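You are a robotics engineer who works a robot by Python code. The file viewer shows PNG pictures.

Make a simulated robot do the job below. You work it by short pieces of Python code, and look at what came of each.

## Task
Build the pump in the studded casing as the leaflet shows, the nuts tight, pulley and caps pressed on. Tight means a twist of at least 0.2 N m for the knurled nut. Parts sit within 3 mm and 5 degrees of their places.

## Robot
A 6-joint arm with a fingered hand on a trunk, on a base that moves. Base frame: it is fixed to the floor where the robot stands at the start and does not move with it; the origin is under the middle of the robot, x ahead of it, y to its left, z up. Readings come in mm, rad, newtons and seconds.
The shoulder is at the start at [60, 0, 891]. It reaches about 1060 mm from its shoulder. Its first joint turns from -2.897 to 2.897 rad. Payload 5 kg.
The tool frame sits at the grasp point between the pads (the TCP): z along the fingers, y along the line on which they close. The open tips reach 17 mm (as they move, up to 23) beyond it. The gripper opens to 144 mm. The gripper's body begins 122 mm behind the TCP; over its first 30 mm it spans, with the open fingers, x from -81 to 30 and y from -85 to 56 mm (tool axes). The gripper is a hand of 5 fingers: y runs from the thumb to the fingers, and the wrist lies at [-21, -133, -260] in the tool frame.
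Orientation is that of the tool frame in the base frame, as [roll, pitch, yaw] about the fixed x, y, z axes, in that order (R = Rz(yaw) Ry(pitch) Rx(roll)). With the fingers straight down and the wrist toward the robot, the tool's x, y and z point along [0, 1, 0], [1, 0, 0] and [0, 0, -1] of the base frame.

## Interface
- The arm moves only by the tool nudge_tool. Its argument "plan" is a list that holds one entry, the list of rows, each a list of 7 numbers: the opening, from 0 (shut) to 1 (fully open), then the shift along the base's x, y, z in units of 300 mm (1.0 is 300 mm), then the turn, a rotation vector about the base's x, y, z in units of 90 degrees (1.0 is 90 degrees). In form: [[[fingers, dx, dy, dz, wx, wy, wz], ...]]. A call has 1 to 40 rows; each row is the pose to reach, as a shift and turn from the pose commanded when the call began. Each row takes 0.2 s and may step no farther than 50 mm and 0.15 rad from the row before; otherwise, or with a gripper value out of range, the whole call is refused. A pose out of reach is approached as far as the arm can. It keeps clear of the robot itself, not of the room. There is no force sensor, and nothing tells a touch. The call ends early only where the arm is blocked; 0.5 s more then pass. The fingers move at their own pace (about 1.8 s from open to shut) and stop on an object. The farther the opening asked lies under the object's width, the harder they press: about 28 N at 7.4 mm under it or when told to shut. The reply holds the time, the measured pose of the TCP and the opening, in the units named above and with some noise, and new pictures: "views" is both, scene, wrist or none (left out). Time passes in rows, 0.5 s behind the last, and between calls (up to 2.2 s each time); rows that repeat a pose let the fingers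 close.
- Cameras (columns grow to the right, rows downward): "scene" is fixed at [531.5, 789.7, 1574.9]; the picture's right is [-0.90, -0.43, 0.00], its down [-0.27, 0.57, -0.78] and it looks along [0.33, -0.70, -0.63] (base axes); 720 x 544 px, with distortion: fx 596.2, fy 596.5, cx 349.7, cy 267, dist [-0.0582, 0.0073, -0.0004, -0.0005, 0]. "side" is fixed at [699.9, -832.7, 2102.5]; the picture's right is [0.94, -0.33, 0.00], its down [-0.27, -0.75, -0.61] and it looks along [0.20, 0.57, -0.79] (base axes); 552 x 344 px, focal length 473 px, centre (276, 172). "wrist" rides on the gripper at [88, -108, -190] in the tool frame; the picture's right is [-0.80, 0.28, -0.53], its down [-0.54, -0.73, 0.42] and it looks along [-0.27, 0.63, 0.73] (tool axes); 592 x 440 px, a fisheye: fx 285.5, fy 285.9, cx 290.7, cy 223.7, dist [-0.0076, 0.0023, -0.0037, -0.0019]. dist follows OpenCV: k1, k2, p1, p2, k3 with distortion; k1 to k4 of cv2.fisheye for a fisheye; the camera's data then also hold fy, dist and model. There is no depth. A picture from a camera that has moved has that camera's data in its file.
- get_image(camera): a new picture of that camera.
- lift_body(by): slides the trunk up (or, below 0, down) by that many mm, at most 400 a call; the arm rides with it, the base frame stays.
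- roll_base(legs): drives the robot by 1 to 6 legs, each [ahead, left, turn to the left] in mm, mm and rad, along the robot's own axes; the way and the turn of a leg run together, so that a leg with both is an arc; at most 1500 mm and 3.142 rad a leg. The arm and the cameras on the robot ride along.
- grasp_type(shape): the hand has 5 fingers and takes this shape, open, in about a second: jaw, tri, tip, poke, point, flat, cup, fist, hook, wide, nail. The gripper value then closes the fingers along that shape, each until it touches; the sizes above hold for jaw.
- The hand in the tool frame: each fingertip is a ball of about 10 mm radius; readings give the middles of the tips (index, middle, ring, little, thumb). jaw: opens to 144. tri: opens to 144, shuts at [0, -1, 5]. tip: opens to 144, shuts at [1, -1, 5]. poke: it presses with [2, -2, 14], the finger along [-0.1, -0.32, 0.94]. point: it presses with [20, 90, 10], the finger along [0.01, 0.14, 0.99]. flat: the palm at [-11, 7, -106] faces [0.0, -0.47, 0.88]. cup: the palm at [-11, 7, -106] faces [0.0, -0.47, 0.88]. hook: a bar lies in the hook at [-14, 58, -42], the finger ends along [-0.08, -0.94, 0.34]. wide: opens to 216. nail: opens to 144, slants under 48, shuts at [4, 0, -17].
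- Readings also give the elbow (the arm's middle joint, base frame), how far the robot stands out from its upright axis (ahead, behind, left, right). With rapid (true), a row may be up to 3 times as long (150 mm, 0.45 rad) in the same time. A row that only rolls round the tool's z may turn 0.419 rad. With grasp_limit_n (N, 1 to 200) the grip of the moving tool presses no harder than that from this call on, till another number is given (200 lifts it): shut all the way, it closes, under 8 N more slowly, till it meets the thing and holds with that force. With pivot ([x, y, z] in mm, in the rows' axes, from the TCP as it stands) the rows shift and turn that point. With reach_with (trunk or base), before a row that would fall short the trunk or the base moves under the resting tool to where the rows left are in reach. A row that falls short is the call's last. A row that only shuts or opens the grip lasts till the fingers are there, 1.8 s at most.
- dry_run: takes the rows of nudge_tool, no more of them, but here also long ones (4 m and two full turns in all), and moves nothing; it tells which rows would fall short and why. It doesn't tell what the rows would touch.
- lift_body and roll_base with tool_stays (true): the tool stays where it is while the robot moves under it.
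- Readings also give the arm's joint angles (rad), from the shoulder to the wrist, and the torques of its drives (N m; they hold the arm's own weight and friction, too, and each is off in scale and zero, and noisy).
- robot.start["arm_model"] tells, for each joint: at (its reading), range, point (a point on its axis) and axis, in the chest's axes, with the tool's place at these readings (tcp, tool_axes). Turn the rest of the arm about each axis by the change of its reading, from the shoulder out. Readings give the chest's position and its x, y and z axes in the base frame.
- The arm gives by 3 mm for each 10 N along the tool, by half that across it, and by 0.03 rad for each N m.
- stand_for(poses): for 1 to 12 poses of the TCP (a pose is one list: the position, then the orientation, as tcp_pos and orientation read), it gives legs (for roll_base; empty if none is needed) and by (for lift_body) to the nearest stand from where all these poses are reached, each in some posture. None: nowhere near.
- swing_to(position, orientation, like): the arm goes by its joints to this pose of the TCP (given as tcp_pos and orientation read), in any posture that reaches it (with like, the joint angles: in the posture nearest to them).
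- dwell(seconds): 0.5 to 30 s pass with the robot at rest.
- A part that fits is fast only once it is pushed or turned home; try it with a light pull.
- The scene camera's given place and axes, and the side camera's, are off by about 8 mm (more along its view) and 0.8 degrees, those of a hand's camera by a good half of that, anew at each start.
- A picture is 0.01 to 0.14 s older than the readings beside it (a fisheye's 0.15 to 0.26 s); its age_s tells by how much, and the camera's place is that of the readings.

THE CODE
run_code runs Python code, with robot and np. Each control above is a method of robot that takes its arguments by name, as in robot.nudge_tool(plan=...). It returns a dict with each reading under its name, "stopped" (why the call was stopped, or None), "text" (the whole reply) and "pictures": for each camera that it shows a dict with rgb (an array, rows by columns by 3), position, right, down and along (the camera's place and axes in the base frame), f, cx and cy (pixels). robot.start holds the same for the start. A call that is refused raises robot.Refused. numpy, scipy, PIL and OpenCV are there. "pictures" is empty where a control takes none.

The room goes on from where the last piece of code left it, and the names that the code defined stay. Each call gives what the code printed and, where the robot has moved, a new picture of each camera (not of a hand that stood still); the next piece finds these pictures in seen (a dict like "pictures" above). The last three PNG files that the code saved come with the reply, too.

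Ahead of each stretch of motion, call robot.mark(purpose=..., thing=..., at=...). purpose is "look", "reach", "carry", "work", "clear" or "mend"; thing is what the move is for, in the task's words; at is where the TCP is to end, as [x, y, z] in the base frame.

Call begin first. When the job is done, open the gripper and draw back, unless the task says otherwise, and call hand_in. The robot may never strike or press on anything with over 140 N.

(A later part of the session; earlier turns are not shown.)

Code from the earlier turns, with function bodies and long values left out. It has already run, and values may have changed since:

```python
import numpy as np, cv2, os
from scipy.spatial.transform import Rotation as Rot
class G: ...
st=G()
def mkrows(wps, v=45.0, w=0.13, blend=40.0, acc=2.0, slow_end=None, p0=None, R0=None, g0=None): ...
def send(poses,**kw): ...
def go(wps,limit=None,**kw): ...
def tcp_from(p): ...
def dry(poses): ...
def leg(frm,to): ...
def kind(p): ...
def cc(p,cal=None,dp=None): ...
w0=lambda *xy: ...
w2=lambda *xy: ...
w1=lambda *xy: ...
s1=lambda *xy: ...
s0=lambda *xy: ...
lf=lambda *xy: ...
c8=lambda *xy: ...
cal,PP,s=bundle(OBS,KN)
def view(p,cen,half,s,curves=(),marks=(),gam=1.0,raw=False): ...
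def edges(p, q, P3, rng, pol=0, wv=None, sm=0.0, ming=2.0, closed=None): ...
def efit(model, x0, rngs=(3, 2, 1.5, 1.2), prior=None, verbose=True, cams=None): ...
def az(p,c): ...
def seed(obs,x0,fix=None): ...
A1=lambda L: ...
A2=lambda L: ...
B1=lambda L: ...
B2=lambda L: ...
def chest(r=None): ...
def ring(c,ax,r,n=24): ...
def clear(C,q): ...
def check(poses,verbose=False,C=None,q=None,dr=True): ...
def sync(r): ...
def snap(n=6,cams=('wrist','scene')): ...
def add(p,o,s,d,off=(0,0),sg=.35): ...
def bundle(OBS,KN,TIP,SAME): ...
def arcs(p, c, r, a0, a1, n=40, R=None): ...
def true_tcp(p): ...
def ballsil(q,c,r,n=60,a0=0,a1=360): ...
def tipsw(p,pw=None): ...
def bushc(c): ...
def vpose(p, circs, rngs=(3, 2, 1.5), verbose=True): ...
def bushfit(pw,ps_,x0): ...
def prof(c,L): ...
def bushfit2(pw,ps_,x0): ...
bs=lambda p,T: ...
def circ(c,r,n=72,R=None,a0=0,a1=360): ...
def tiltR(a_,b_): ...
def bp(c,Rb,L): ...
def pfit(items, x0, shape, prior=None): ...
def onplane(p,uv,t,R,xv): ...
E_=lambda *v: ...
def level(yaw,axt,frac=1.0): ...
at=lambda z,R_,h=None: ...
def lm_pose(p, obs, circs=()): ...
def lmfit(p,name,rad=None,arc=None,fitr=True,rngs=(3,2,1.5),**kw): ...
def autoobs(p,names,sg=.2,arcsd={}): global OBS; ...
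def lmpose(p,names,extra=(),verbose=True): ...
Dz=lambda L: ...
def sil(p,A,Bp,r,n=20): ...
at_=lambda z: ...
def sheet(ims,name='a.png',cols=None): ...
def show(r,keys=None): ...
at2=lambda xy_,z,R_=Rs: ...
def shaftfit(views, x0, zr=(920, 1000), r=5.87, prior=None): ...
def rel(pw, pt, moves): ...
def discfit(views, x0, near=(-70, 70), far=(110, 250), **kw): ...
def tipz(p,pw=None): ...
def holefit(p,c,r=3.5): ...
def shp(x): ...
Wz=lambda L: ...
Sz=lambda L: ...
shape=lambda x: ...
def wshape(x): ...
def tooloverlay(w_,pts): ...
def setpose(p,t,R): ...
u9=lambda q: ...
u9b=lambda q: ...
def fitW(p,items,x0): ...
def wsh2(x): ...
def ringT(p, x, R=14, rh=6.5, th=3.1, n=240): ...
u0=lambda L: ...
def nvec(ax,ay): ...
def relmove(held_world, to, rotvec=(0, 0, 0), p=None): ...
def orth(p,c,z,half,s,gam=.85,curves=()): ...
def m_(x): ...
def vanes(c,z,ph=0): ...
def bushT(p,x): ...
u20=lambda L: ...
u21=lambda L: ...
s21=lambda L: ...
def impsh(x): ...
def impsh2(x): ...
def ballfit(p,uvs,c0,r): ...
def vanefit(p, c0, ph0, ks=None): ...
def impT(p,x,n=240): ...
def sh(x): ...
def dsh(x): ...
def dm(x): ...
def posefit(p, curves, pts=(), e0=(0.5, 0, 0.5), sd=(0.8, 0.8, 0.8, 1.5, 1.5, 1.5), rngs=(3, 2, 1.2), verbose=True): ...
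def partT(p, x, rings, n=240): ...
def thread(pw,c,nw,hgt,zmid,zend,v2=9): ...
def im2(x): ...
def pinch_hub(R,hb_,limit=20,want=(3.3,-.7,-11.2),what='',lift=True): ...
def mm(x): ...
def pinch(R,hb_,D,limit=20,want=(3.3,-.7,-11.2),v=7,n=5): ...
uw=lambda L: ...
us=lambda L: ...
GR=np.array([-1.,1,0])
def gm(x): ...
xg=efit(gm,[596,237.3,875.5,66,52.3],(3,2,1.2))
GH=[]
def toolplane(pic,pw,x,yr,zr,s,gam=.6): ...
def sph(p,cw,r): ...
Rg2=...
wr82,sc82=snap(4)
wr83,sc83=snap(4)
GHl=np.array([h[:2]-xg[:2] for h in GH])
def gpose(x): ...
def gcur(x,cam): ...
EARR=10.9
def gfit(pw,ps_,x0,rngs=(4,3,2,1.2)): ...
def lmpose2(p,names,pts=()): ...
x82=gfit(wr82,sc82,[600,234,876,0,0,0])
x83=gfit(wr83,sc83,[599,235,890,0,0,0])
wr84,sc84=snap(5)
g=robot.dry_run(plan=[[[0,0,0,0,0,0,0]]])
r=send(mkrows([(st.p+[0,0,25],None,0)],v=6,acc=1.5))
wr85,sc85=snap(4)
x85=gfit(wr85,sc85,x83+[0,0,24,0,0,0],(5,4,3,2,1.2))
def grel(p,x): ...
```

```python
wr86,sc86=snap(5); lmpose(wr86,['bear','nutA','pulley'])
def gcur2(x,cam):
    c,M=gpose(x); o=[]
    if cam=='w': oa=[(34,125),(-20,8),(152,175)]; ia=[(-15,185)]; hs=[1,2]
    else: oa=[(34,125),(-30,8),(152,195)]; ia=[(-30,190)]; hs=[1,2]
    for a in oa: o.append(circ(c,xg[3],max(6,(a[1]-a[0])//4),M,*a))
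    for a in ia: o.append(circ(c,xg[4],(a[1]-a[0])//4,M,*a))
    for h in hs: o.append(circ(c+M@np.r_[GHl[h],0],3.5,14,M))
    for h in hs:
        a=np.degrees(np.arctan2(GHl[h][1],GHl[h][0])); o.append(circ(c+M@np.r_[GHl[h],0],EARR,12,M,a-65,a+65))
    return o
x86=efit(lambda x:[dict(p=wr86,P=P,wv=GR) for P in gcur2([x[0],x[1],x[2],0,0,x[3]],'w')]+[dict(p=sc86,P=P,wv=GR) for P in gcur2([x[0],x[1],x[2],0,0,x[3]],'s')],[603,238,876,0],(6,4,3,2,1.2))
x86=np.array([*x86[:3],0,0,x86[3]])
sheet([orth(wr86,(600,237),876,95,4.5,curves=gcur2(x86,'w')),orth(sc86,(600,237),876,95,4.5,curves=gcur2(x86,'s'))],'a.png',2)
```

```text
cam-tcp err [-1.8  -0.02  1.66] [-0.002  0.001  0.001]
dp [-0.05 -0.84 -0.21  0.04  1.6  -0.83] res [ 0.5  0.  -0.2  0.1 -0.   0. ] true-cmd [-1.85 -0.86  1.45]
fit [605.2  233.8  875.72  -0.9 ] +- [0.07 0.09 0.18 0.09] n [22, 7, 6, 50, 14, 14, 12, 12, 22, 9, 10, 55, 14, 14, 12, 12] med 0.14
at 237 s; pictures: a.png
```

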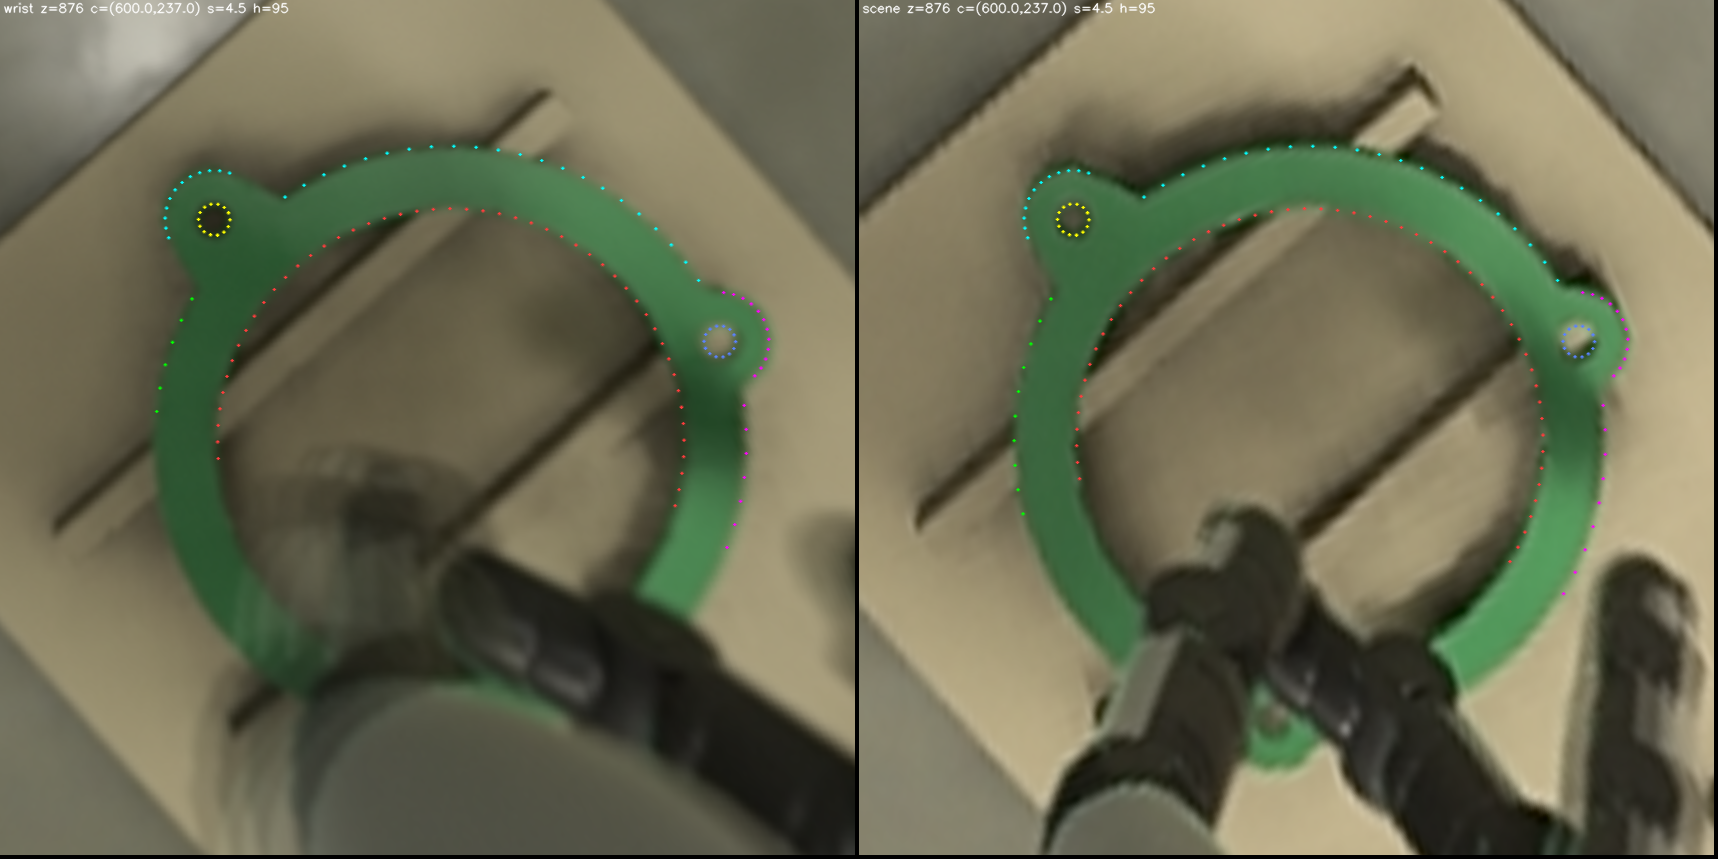

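```python
robot.mark(purpose="mend",thing="green gasket",at=[605,234,883])
gc_=x86[:3]
ph=gc_-Rg2@np.array([0,-2.0,0]); ph[2]=899; ph[:2]-=[-.3,-.3]
ps=mkrows([(ph,Rg2,144)],v=3,acc=1.5,g0=144)
r=send(ps+[ps[-1]],grasp_limit_n=20)
print(np.array(r['fingertips'])[[0,1,4]])
wr87,sc87=snap(4)
cur=[(P,dict(wv=GR)) for P in gcur(x86,'w')]
uvb,_=lmfit(wr87,'bear',rad=13.5); uvn,_=lmfit(wr87,'nutA',rad=12.8)
t,R=posefit(wr87,cur,pts=[(PP['bear'],uvb),(PP['nutA'],uvn)])
print(R.T@(gc_-t), Rot.from_matrix(R@st.R.T).as_rotvec())
print(robot.dry_run(plan=[[[1,0,0,0,0,0,0]]])['text'])
```

```text
t 240.0 tcp [608.1, 232.9, 897.9] yaw -15.1 gap 142.6 q [-1.5   0.96  1.18 -1.08  1.63  1.78] tq [  0.2 -24.5 -17.1  -1.7   0.2   0. ] chest 1180.1 tips [11.7, 78.7, 5.9] [-12.3, 82.0, 4.6] [-0.3, -83.4, 4.3]
  rows 10 err [ 0.7 -0.7 -1.1] [-0.002  0.003 -0.002]
[[ 11.7  78.7   5.9]
 [-12.3  82.    4.6]
 [ -0.3 -83.4   4.3]]
  cam-tcp err [ 0.31 -0.33 -1.17] [-0.002  0.003 -0.   ]
dp [-0.87  0.29  1.6   0.35 -1.09  0.33] true-cmd [-0.56 -0.03  0.43] n [22, 6, 48, 14, 14, 12, 12] med 0.32
[-0.139 -1.843 23.699] [-0.002  0.001  0.   ]
every row is in reach
fingertips at the last pose, as now bent (base frame): [[687.0, 224.0, 894.0], [684.0, 201.0, 895.0], [588.0, 203.0, 978.0], [583.0, 186.0, 986.0], [528.0, 255.0, 896.0]]
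at 240 s; pictures: scene, wrist, side
```

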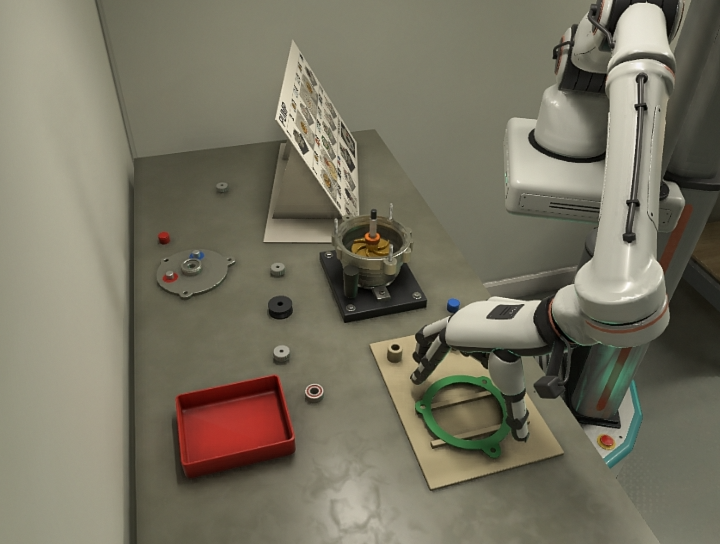

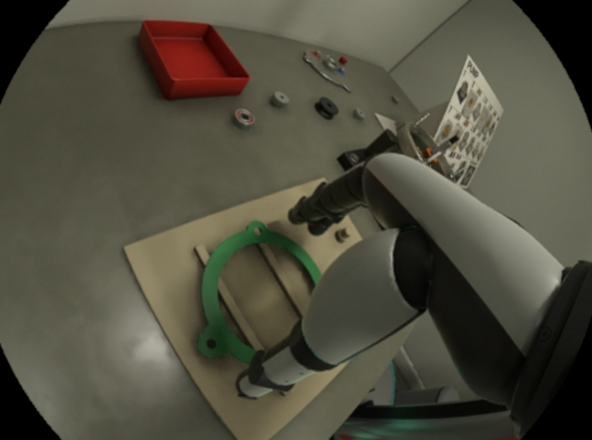

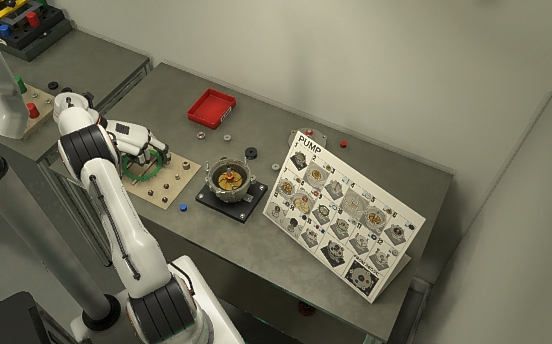

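```python
pg=st.p+R@(R.T@(gc_-t)-[0,-.8,0]); pg[2]=882.7
ps=mkrows([(pg,Rg2,144)],v=6,acc=1.5)
r=send(ps+[(pg,Rg2,136)]*2+[(pg,Rg2,0)]*7,grasp_limit_n=6)
print(np.array(r['fingertips'])[[0,1,4]])
wr88,sc88=snap(4); lmpose(wr88,['bear','nutA','pulley'])
x88=gfit(wr88,sc88,x86,(3,2,1.2)); grel(wr88,x88)
sheet([view(wr88,(250,290),100,4.5,gcur(x88,'w'),gam=.8),view(sc88,(605,234,885),(65,55),7,gcur(x88,'s'))],'a.png',2)
```

```text
t 243.6 tcp [607.2, 232.5, 884.2] yaw -15.2 gap 125.3 q [-1.5   0.99  1.18 -1.07  1.6   1.8 ] tq [ -0.5 -22.9 -16.2  -1.5   0.3   0.1] chest 1180.1 tips [11.8, 73.9, 5.8] [-11.8, 72.7, 5.3] [0.6, -72.6, 3.7]
  rows 14 err [ 0.7 -1.1  1.5] [-0.     0.002 -0.004]
[[ 11.8  73.9   5.8]
 [-11.8  72.7   5.3]
 [  0.6 -72.6   3.7]]
  cam-tcp err [-1.05 -0.9   1.17] [-0.001  0.002  0.001]
dp [ 0.1  -0.99  0.16 -0.18 -0.43 -0.36] res [ 0.3  0.1 -0.2 -0.   0.  -0.1] true-cmd [-0.95 -1.89  1.33]
fit [606.61 232.92 875.2    0.06  -0.57  -0.58] +- [0.08 0.09 0.15 0.09 0.14 0.09] n [22, 6, 48, 14, 14, 12, 12, 22, 10, 35, 40, 14, 14, 14, 12, 12, 12] med 0.118
[1.428 0.629 8.827] [-0.005 -0.003 -1.   ]
    0 74.0 2.8
    1 73.3 3.4
    4 73.2 5.3
at 244 s; pictures: scene, wrist, side, a.png
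```

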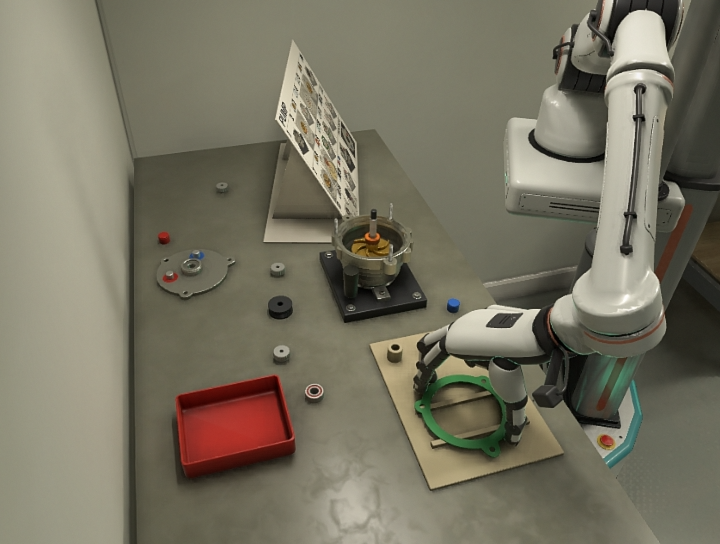

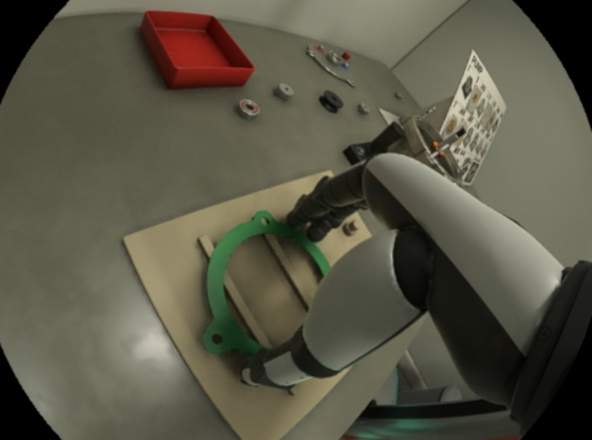

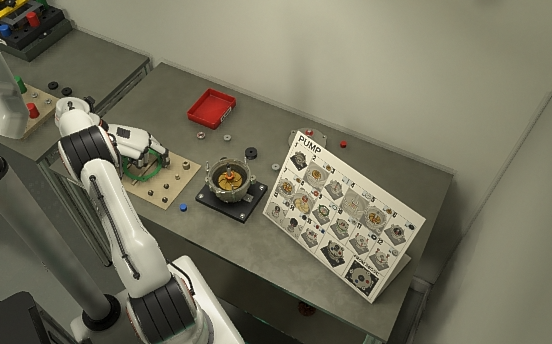

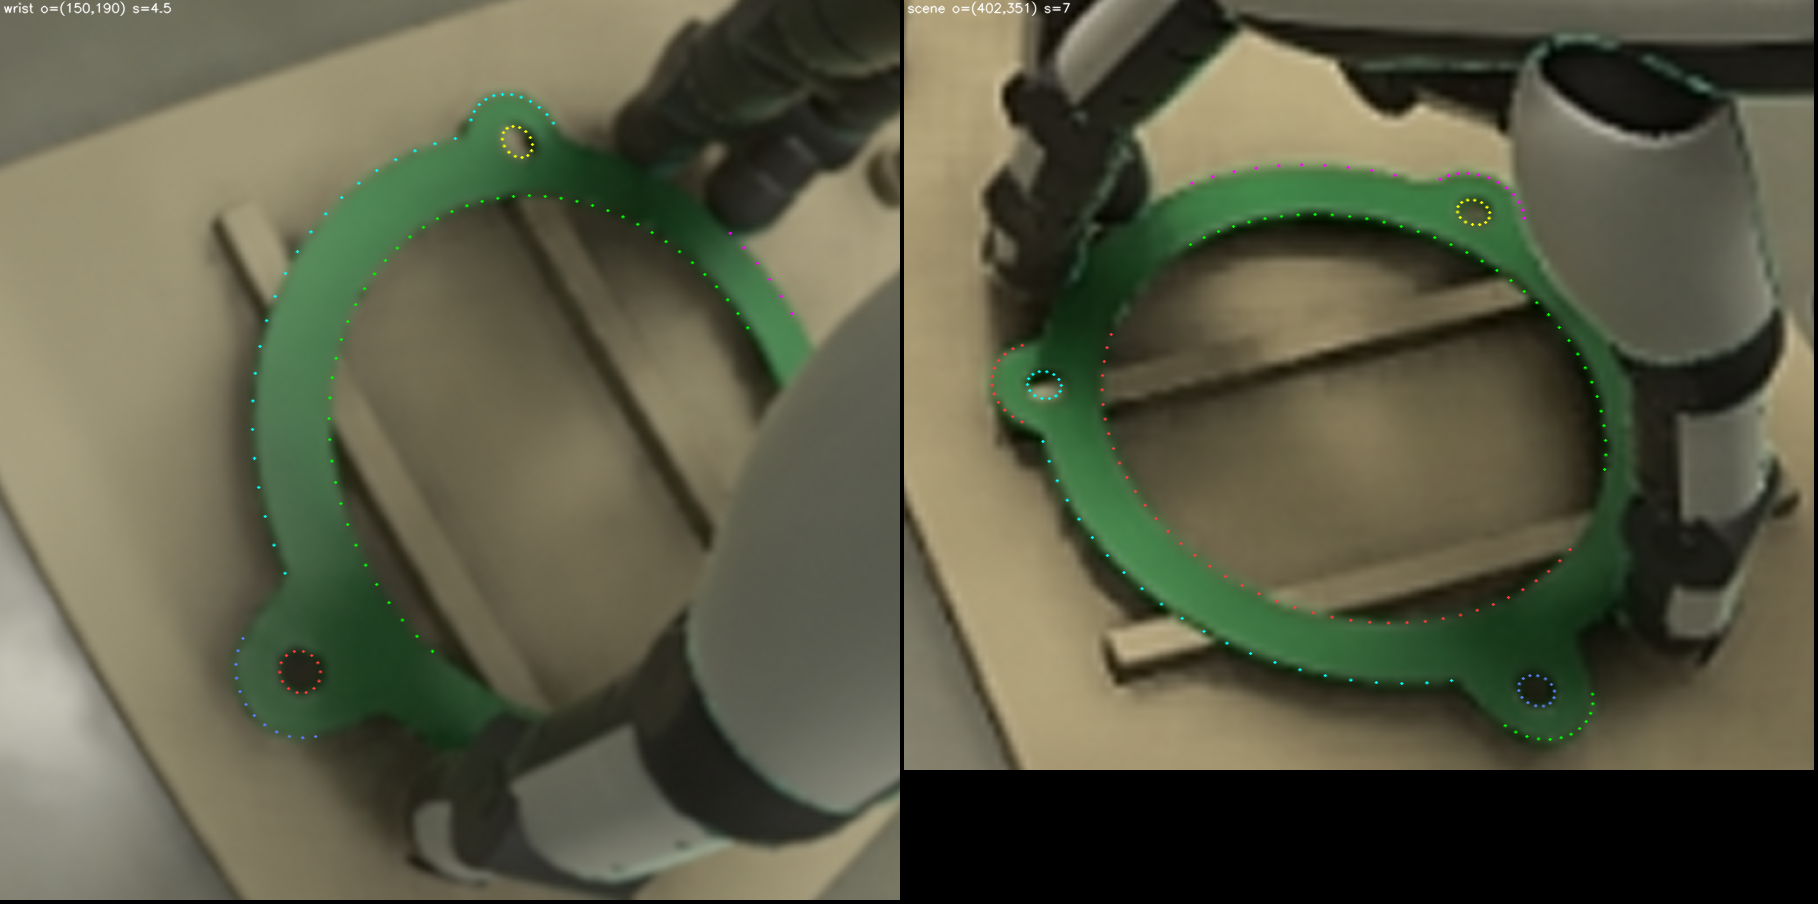

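```python
Rg3=Rot.from_rotvec(-R[:,0]*np.radians(.5)).as_matrix()@Rg2
if (Rg3@[0,-80,0])[2]>(Rg2@[0,-80,0])[2]: Rg3=Rot.from_rotvec(R[:,0]*np.radians(.5)).as_matrix()@Rg2
t,R=true_tcp(wr88)
pg2=pg+R@np.array([1.0,.5,0]); pg2[2]=880.9
r=send([(pg,Rg2,133),(pg2,Rg3,133),(pg2,Rg3,133)]+[(pg2,Rg3,0)]*6,grasp_limit_n=5)
print(np.array(r['fingertips'])[[0,1,4]])
wr89,sc89=snap(4); lmpose(wr89,['bear','nutA','pulley'])
x89=gfit(wr89,sc89,x88,(3,2,1.2)); grel(wr89,x89)
sheet([view(wr89,(250,290),100,4.5,gcur(x89,'w'),gam=.8),view(sc89,(605,234,885),(65,55),7,gcur(x89,'s'))],'a.png',2)
```

```text
t 246.6 tcp [606.3, 234.1, 882.4] yaw -15.3 gap 131.6 q [-1.5   1.    1.17 -1.08  1.61  1.8 ] tq [  0.6 -22.3 -15.5  -1.5   0.2   0.1] chest 1180.1 tips [11.9, 75.4, 5.6] [-11.3, 71.5, 5.9] [0.1, -77.1, 4.4]
  rows 9 err [-1.  -0.4  1.5] [ 0.003  0.001 -0.005]
[[ 11.9  75.4   5.6]
 [-11.3  71.5   5.9]
 [  0.1 -77.1   4.4]]
  cam-tcp err [-0.82  0.03  0.96] [0.002 0.001 0.   ]
dp [ 0.15 -1.16  0.28 -0.07 -0.81 -0.3 ] res [ 0.5  0.1 -0.2 -0.1  0.  -0. ] true-cmd [-0.67 -1.13  1.24]
fit [604.09 233.57 875.44   0.24  -0.5   -0.88] +- [0.09 0.1  0.2  0.1  0.17 0.11] n [22, 6, 48, 14, 14, 12, 12, 22, 10, 28, 40, 14, 14, 14, 7, 12, 12] med 0.128
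[-0.435 -2.6    6.654] [-0.004  0.009 -1.   ]
    0 79.0 1.7
    1 74.9 1.5
    4 74.5 1.6
at 247 s; pictures: scene, wrist, side, a.png
```

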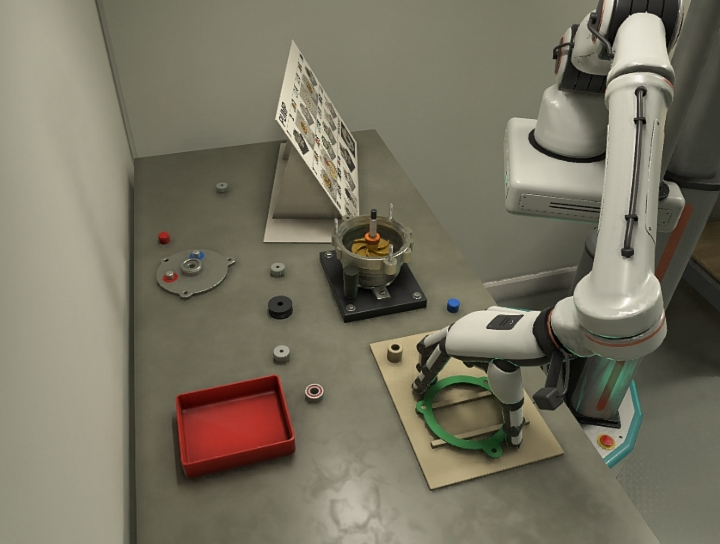

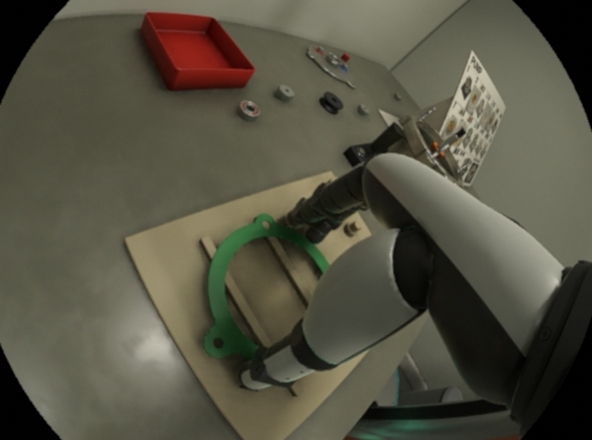

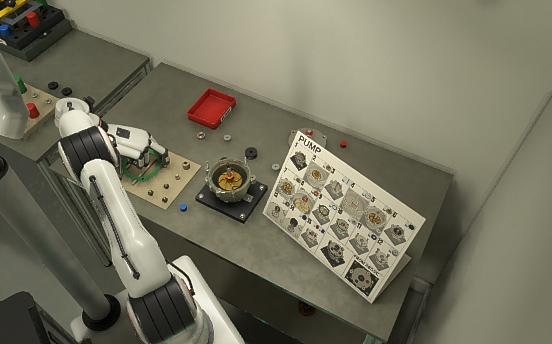

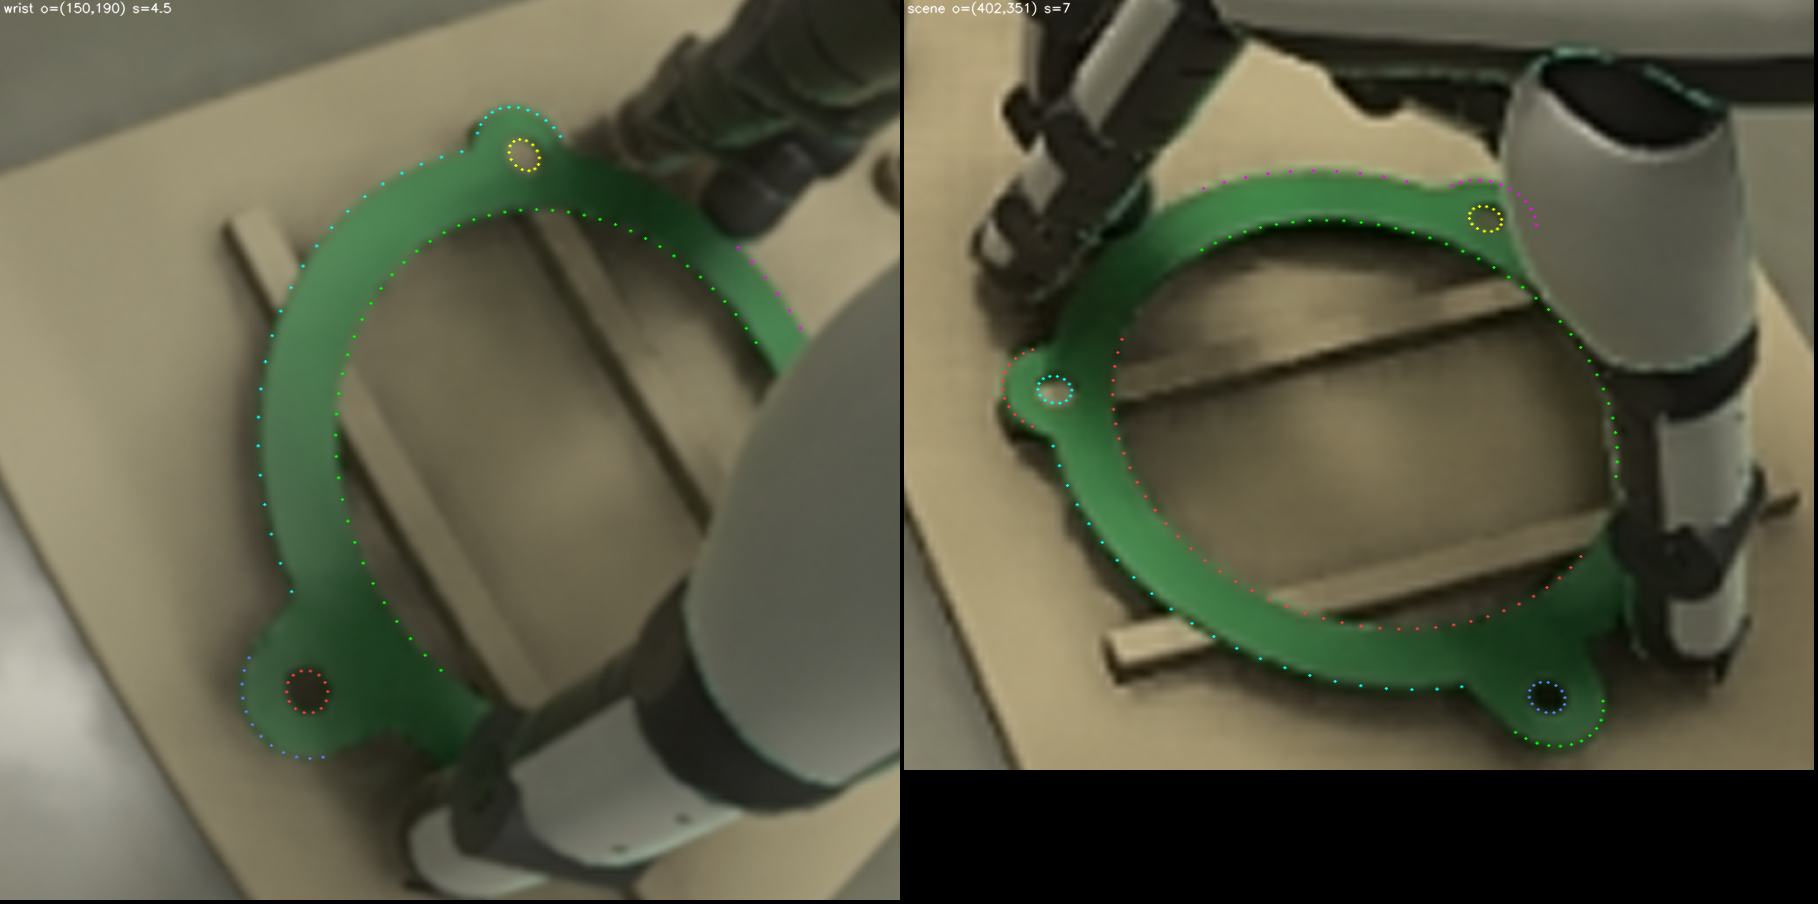

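```python
pg3=pg2+[0,0,1.2]
r=send([(pg3,Rg3,0)]*4)
print(np.array(r['fingertips'])[[0,1,4]])
wr90,sc90=snap(4); lmpose(wr90,['bear','nutA','pulley'])
x90=gfit(wr90,sc90,x89,(3,2,1.2)); grel(wr90,x90)
sheet([view(wr90,(250,290),100,4.5,gcur(x90,'w'),gam=.8),view(sc90,(605,234,885),(65,55),7,gcur(x90,'s'))],'a.png',2)
```

```text
t 247.6 tcp [606.3, 234.1, 882.9] yaw -15.3 gap 131.6 q [-1.5   1.    1.17 -1.08  1.61  1.8 ] tq [ -0.5 -23.8 -16.3  -1.7   0.2   0. ] chest 1180.1 tips [11.9, 75.4, 5.6] [-11.3, 71.5, 5.9] [-0.3, -75.3, 4.8]
  rows 4 err [-1.  -0.4  0.8] [ 0.002  0.002 -0.005]
[[ 11.9  75.4   5.6]
 [-11.3  71.5   5.9]
 [ -0.3 -75.3   4.8]]
  cam-tcp err [-0.81 -0.04  0.18] [0.001 0.001 0.   ]
dp [ 0.16 -1.1   0.27 -0.21 -0.96  0.04] res [ 0.8  0.1 -0.2 -0.1 -0.  -0.1] true-cmd [-0.65 -1.14  0.45]
fit [604.29 233.55 875.64   0.43  -0.27  -0.94] +- [0.1  0.11 0.2  0.1  0.17 0.11] n [22, 6, 48, 14, 14, 12, 12, 22, 10, 30, 40, 14, 14, 14, 7, 12, 12] med 0.131
[-0.386 -2.426  6.877] [-0.008  0.014 -1.   ]
    0 78.8 2.3
    1 74.7 2.1
    4 72.9 1.1
at 248 s; pictures: scene, wrist, side, a.png
```

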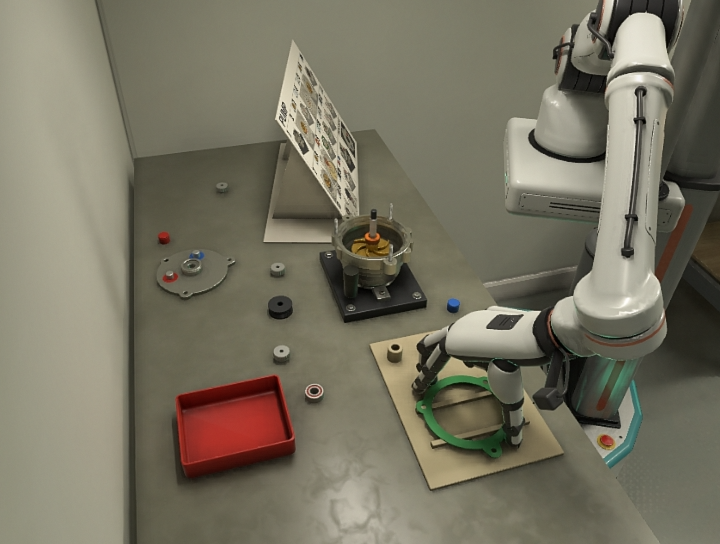

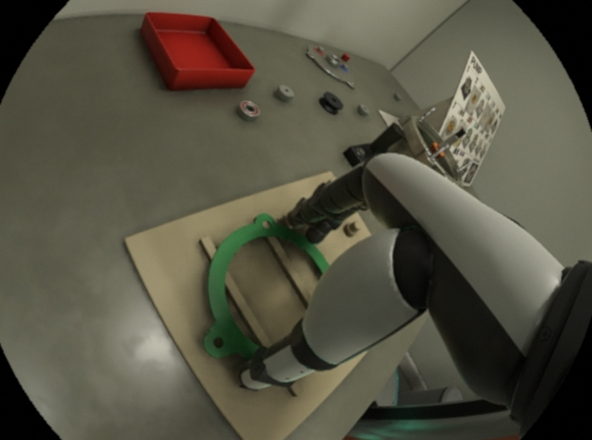

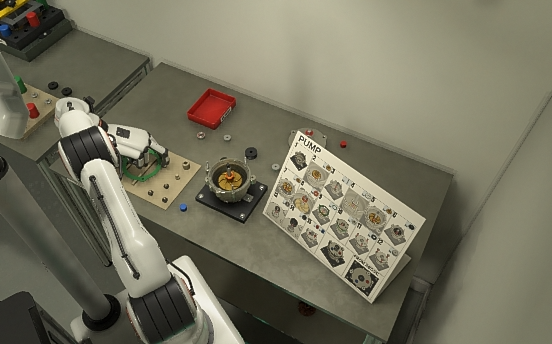

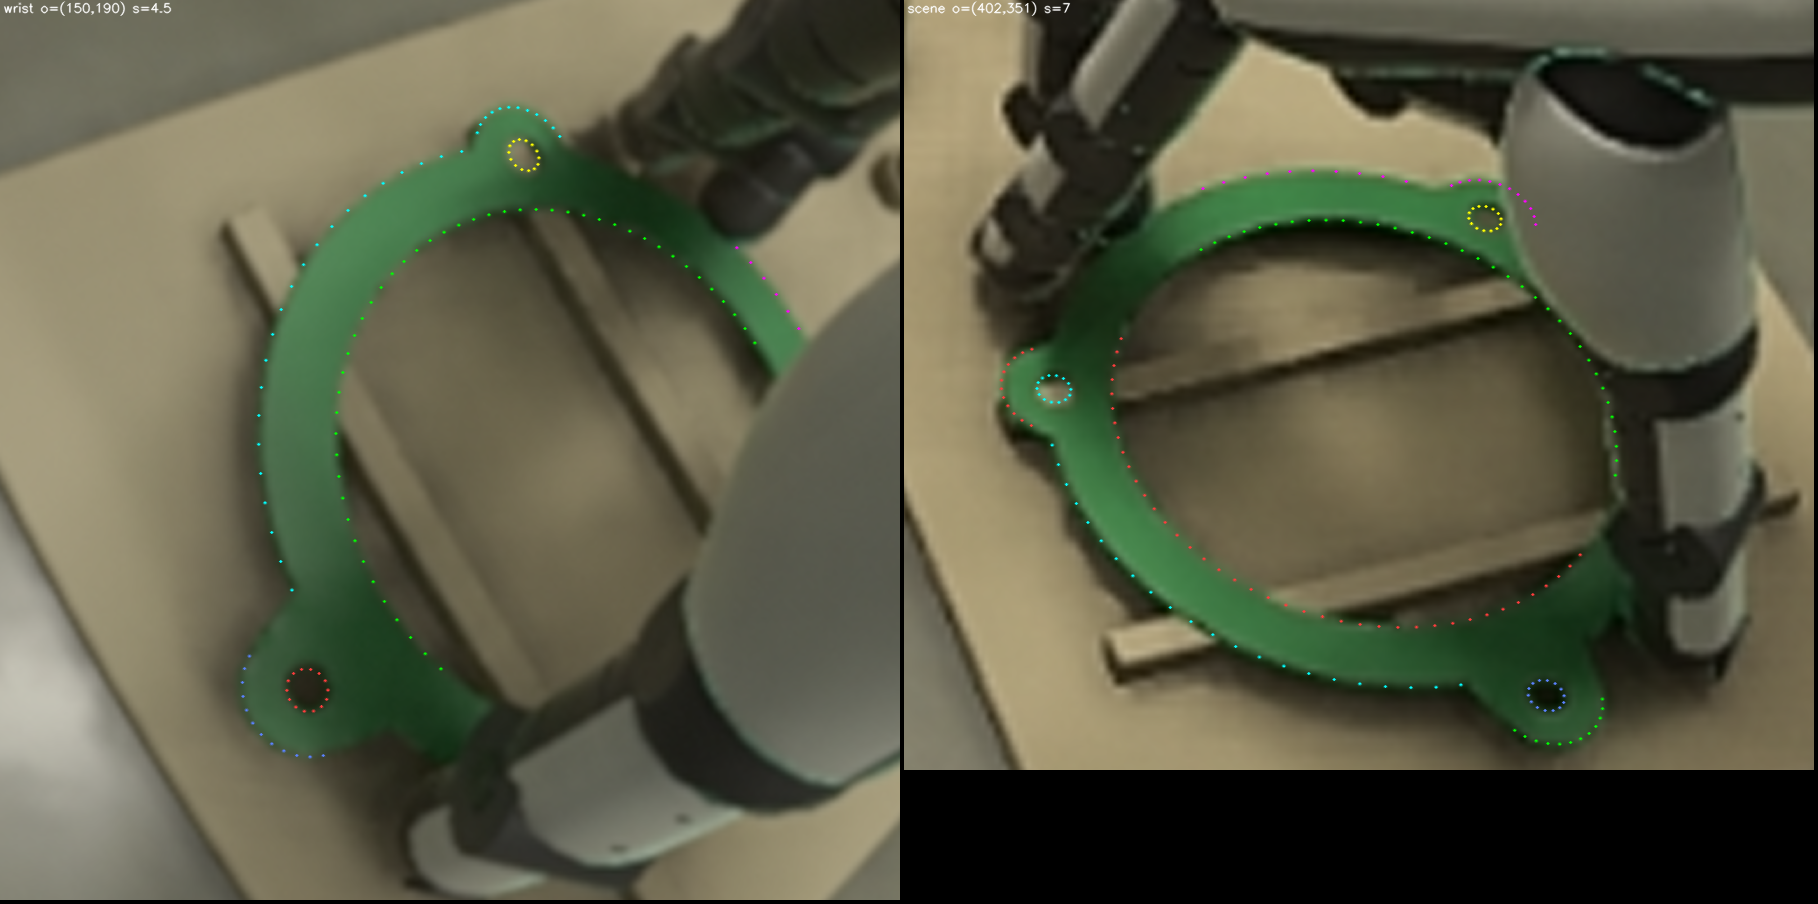

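```python
def tipsx():
    tx=robot.dry_run(plan=[[[min(1,max(0,st.gap/144)),0,0,0,0,0,0]]])['fingertips at the last pose, as now bent (base frame)']
    return ((np.array(tx)-st.p)@st.R)[[0,1,4]].round(1)
print(tipsx())
robot.mark(purpose="carry",thing="green gasket",at=[852.5,23,980])
pu=pg3+[0,0,12]
r=send(mkrows([(pu,Rg3,0)],v=3.5,acc=1)+[(pu,Rg3,0)]*3)
print(np.array(r['fingertips'])[[0,1,4]]); print(tipsx())
wr91,sc91=snap(4); lmpose(wr91,['bear','nutA','pulley'])
x91=gfit(wr91,sc91,x90+[0,0,11,0,0,0],(5,4,3,2,1.2)); grel(wr91,x91)
sheet([view(wr91,(250,290),100,4.5,gcur(x91,'w'),gam=.8),view(sc91,(605,234,885),(65,55),7,gcur(x91,'s'))],'a.png',2)
```

```text
[[ 11.7  76.2   5.4]
 [-12.4  71.3   4.3]
 [ -0.1 -75.9   4.8]]
t 249.5 tcp [607.0, 235.1, 894.8] yaw -15.3 gap 131.5 q [-1.5   0.98  1.17 -1.09  1.63  1.78] tq [ -0.8 -23.6 -16.8  -1.7   0.2   0. ] chest 1180.1 tips [11.9, 75.4, 5.6] [-11.3, 71.5, 5.9] [-0.3, -75.3, 4.8]
  rows 8 err [-0.3  0.6  0.7] [ 0.003  0.001 -0.005]
[[ 11.9  75.4   5.6]
 [-11.3  71.5   5.9]
 [ -0.3 -75.3   4.8]]
[[ 11.7  76.2   5.4]
 [-12.4  71.3   4.3]
 [ -0.1 -75.9   4.8]]
  cam-tcp err [-0.2  -0.2   0.88] [0.003 0.001 0.   ]
dp [ 0.08 -0.43  0.06 -0.35 -0.33  0.53] res [ 0.3  0.1 -0.2 -0.1 -0.  -0.1] true-cmd [-0.13 -0.63  0.94]
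fit [605.23 233.79 886.57  -1.13  -0.09  -0.81] +- [0.12 0.13 0.24 0.14 0.22 0.13] n [22, 6, 48, 14, 14, 12, 12, 22, 10, 33, 40, 14, 14, 14, 8, 12, 12] med 0.158
[-0.551 -1.968  8.438] [ 0.021  0.009 -1.   ]
    0 78.3 3.8
    1 74.2 3.0
    4 73.4 3.0
at 250 s; pictures: scene, wrist, side, a.png
```

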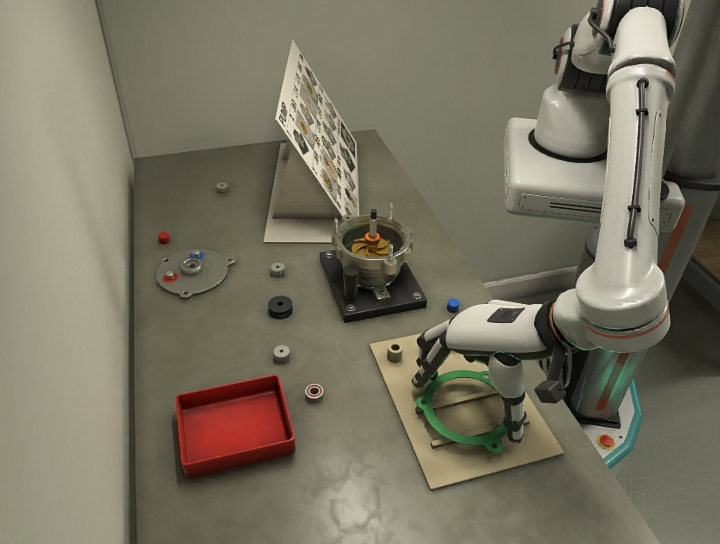

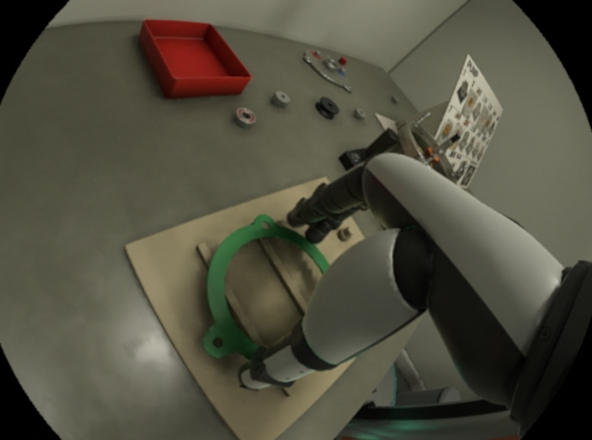

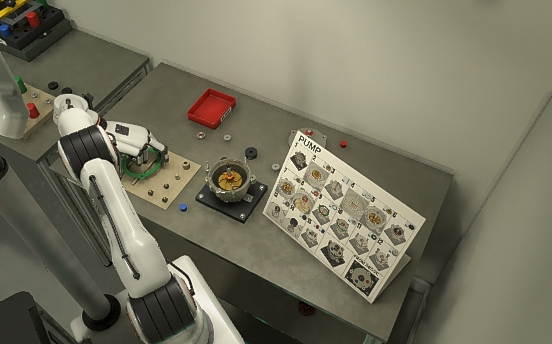

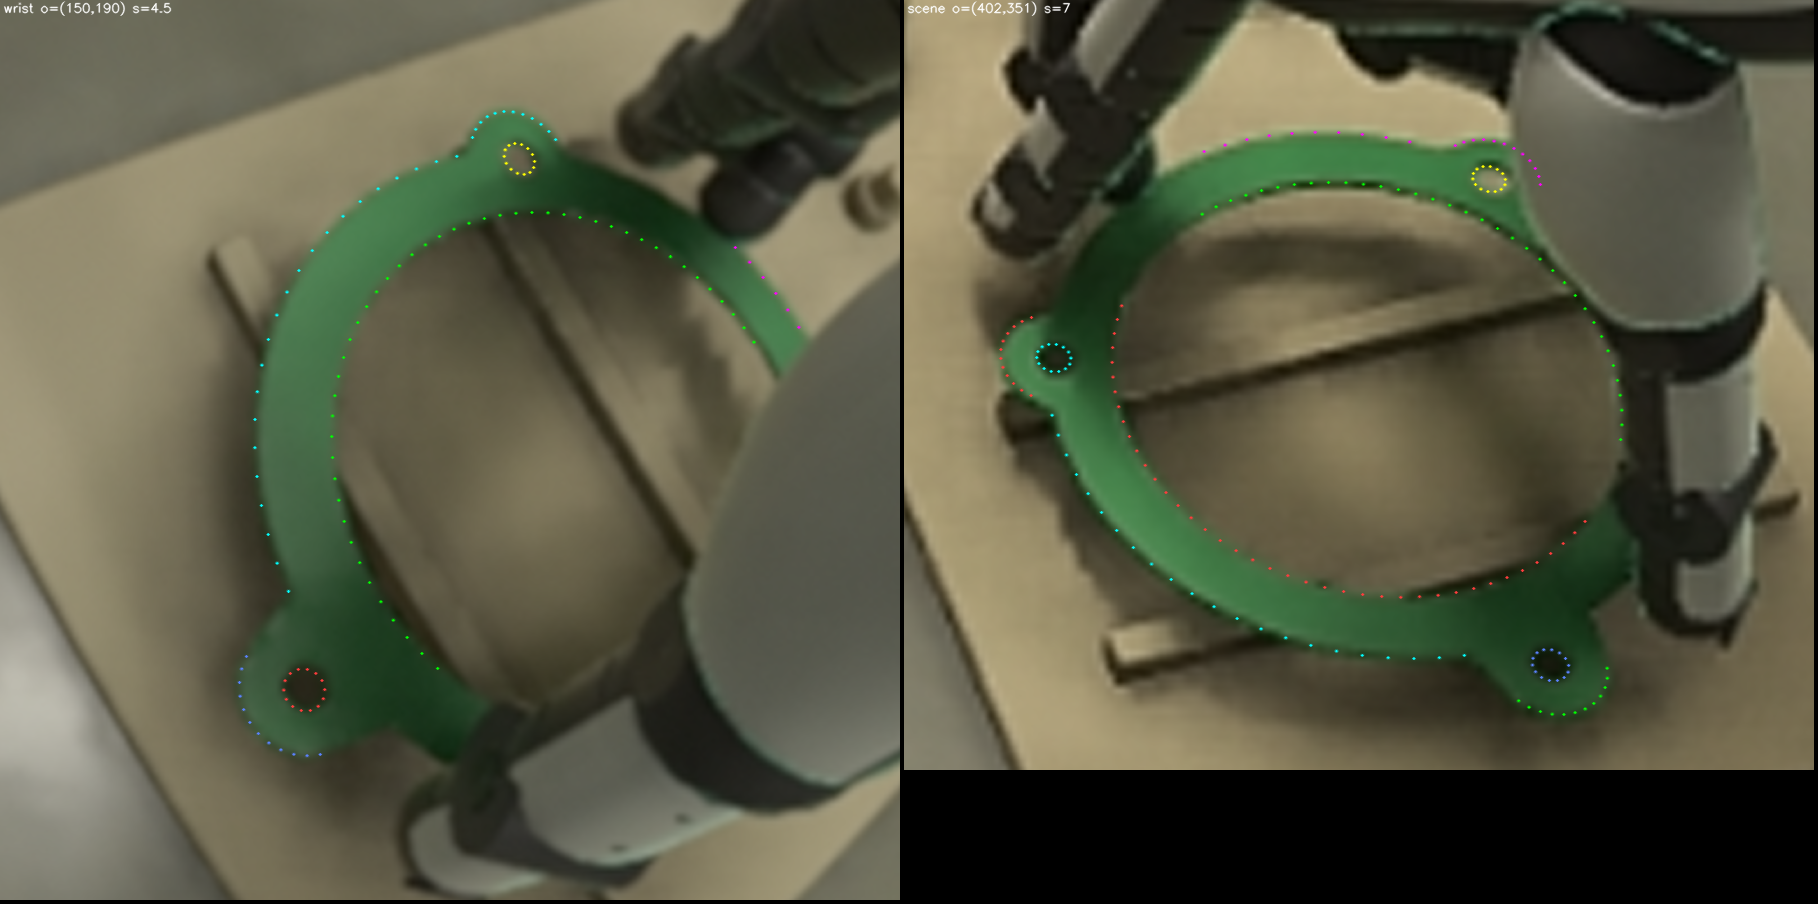

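```python
pu=st.p+[0,0,22]
r=send(mkrows([(pu,Rg3,0)],v=4,acc=1.5))
print(tipsx())
wr92,sc92=snap(4); lmpose(wr92,['bear','nutA','pulley'])
x92=gfit(wr92,sc92,x91+[0,0,22,0,0,0],(5,4,3,2,1.2)); grel(wr92,x92)
d=wr92['rgb'].astype(float); 
sheet([view(wr91,(250,290),85,5.5,gam=.8,raw=True),view(wr92,(250,290),85,5.5,gam=.8,raw=True)],'a.png',2)
# direct image shift of the ear holes between the two wrist pictures
for p in (wr90,wr91,wr92):
    o=[]
    for u0 in ((217,343),(265,225)):
        im=p['f32'] if 'f32' in p else p['rgb'].astype(np.float32); x0,y0=u0; w_=im[y0-6:y0+7,x0-6:x0+7]; gsc=(w_[...,1]-w_[...,0])/(w_.sum(-1)+30)
        m=np.clip(np.median(gsc)*.6-gsc,0,None); yy,xx=np.mgrid[-6:7,-6:7]; m*= (xx**2+yy**2<=40)
        o+=[x0+(m*xx).sum()/m.sum(),y0+(m*yy).sum()/m.sum()]
    print(np.round(o,2))
```

```text
t 251.3 tcp [606.4, 235.2, 915.1] yaw -15.3 gap 131.5 q [-1.5   0.95  1.17 -1.1   1.66  1.75] tq [  0.1 -24.  -17.8  -1.7   0.3  -0. ] chest 1180.1 tips [11.9, 75.4, 5.6] [-11.3, 71.5, 5.9] [-0.3, -75.3, 4.8]
  rows 8 err [-0.9  0.7 -1. ] [ 0.003  0.001 -0.005]
[[ 11.7  76.2   5.4]
 [-12.4  71.3   4.3]
 [ -0.1 -75.9   4.8]]
  cam-tcp err [-1.28  1.39  0.22] [0.001 0.002 0.002]
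dp [ 0.09 -1.61  0.04 -0.25  0.07 -0.41] res [ 0.5  0.  -0.1  0.  -0.  -0.1] true-cmd [-1.19 -0.21  0.26]
fit [604.75 233.72 907.79  -1.43   0.42  -0.66] +- [0.09 0.1  0.17 0.1  0.15 0.11] n [22, 6, 48, 14, 14, 12, 12, 22, 10, 35, 40, 14, 14, 14, 9, 12, 12] med 0.132
[-0.853 -1.278  8.552] [ 0.026  0.015 -1.   ]
    0 77.7 4.5
    1 73.5 3.5
    4 74.1 2.6
[217.74 342.15 265.81 224.24]
[217.37 342.14 265.01 225.11]
[217.88 342.17 265.19 225.23]
at 251 s; pictures: scene, wrist, side, a.png
```

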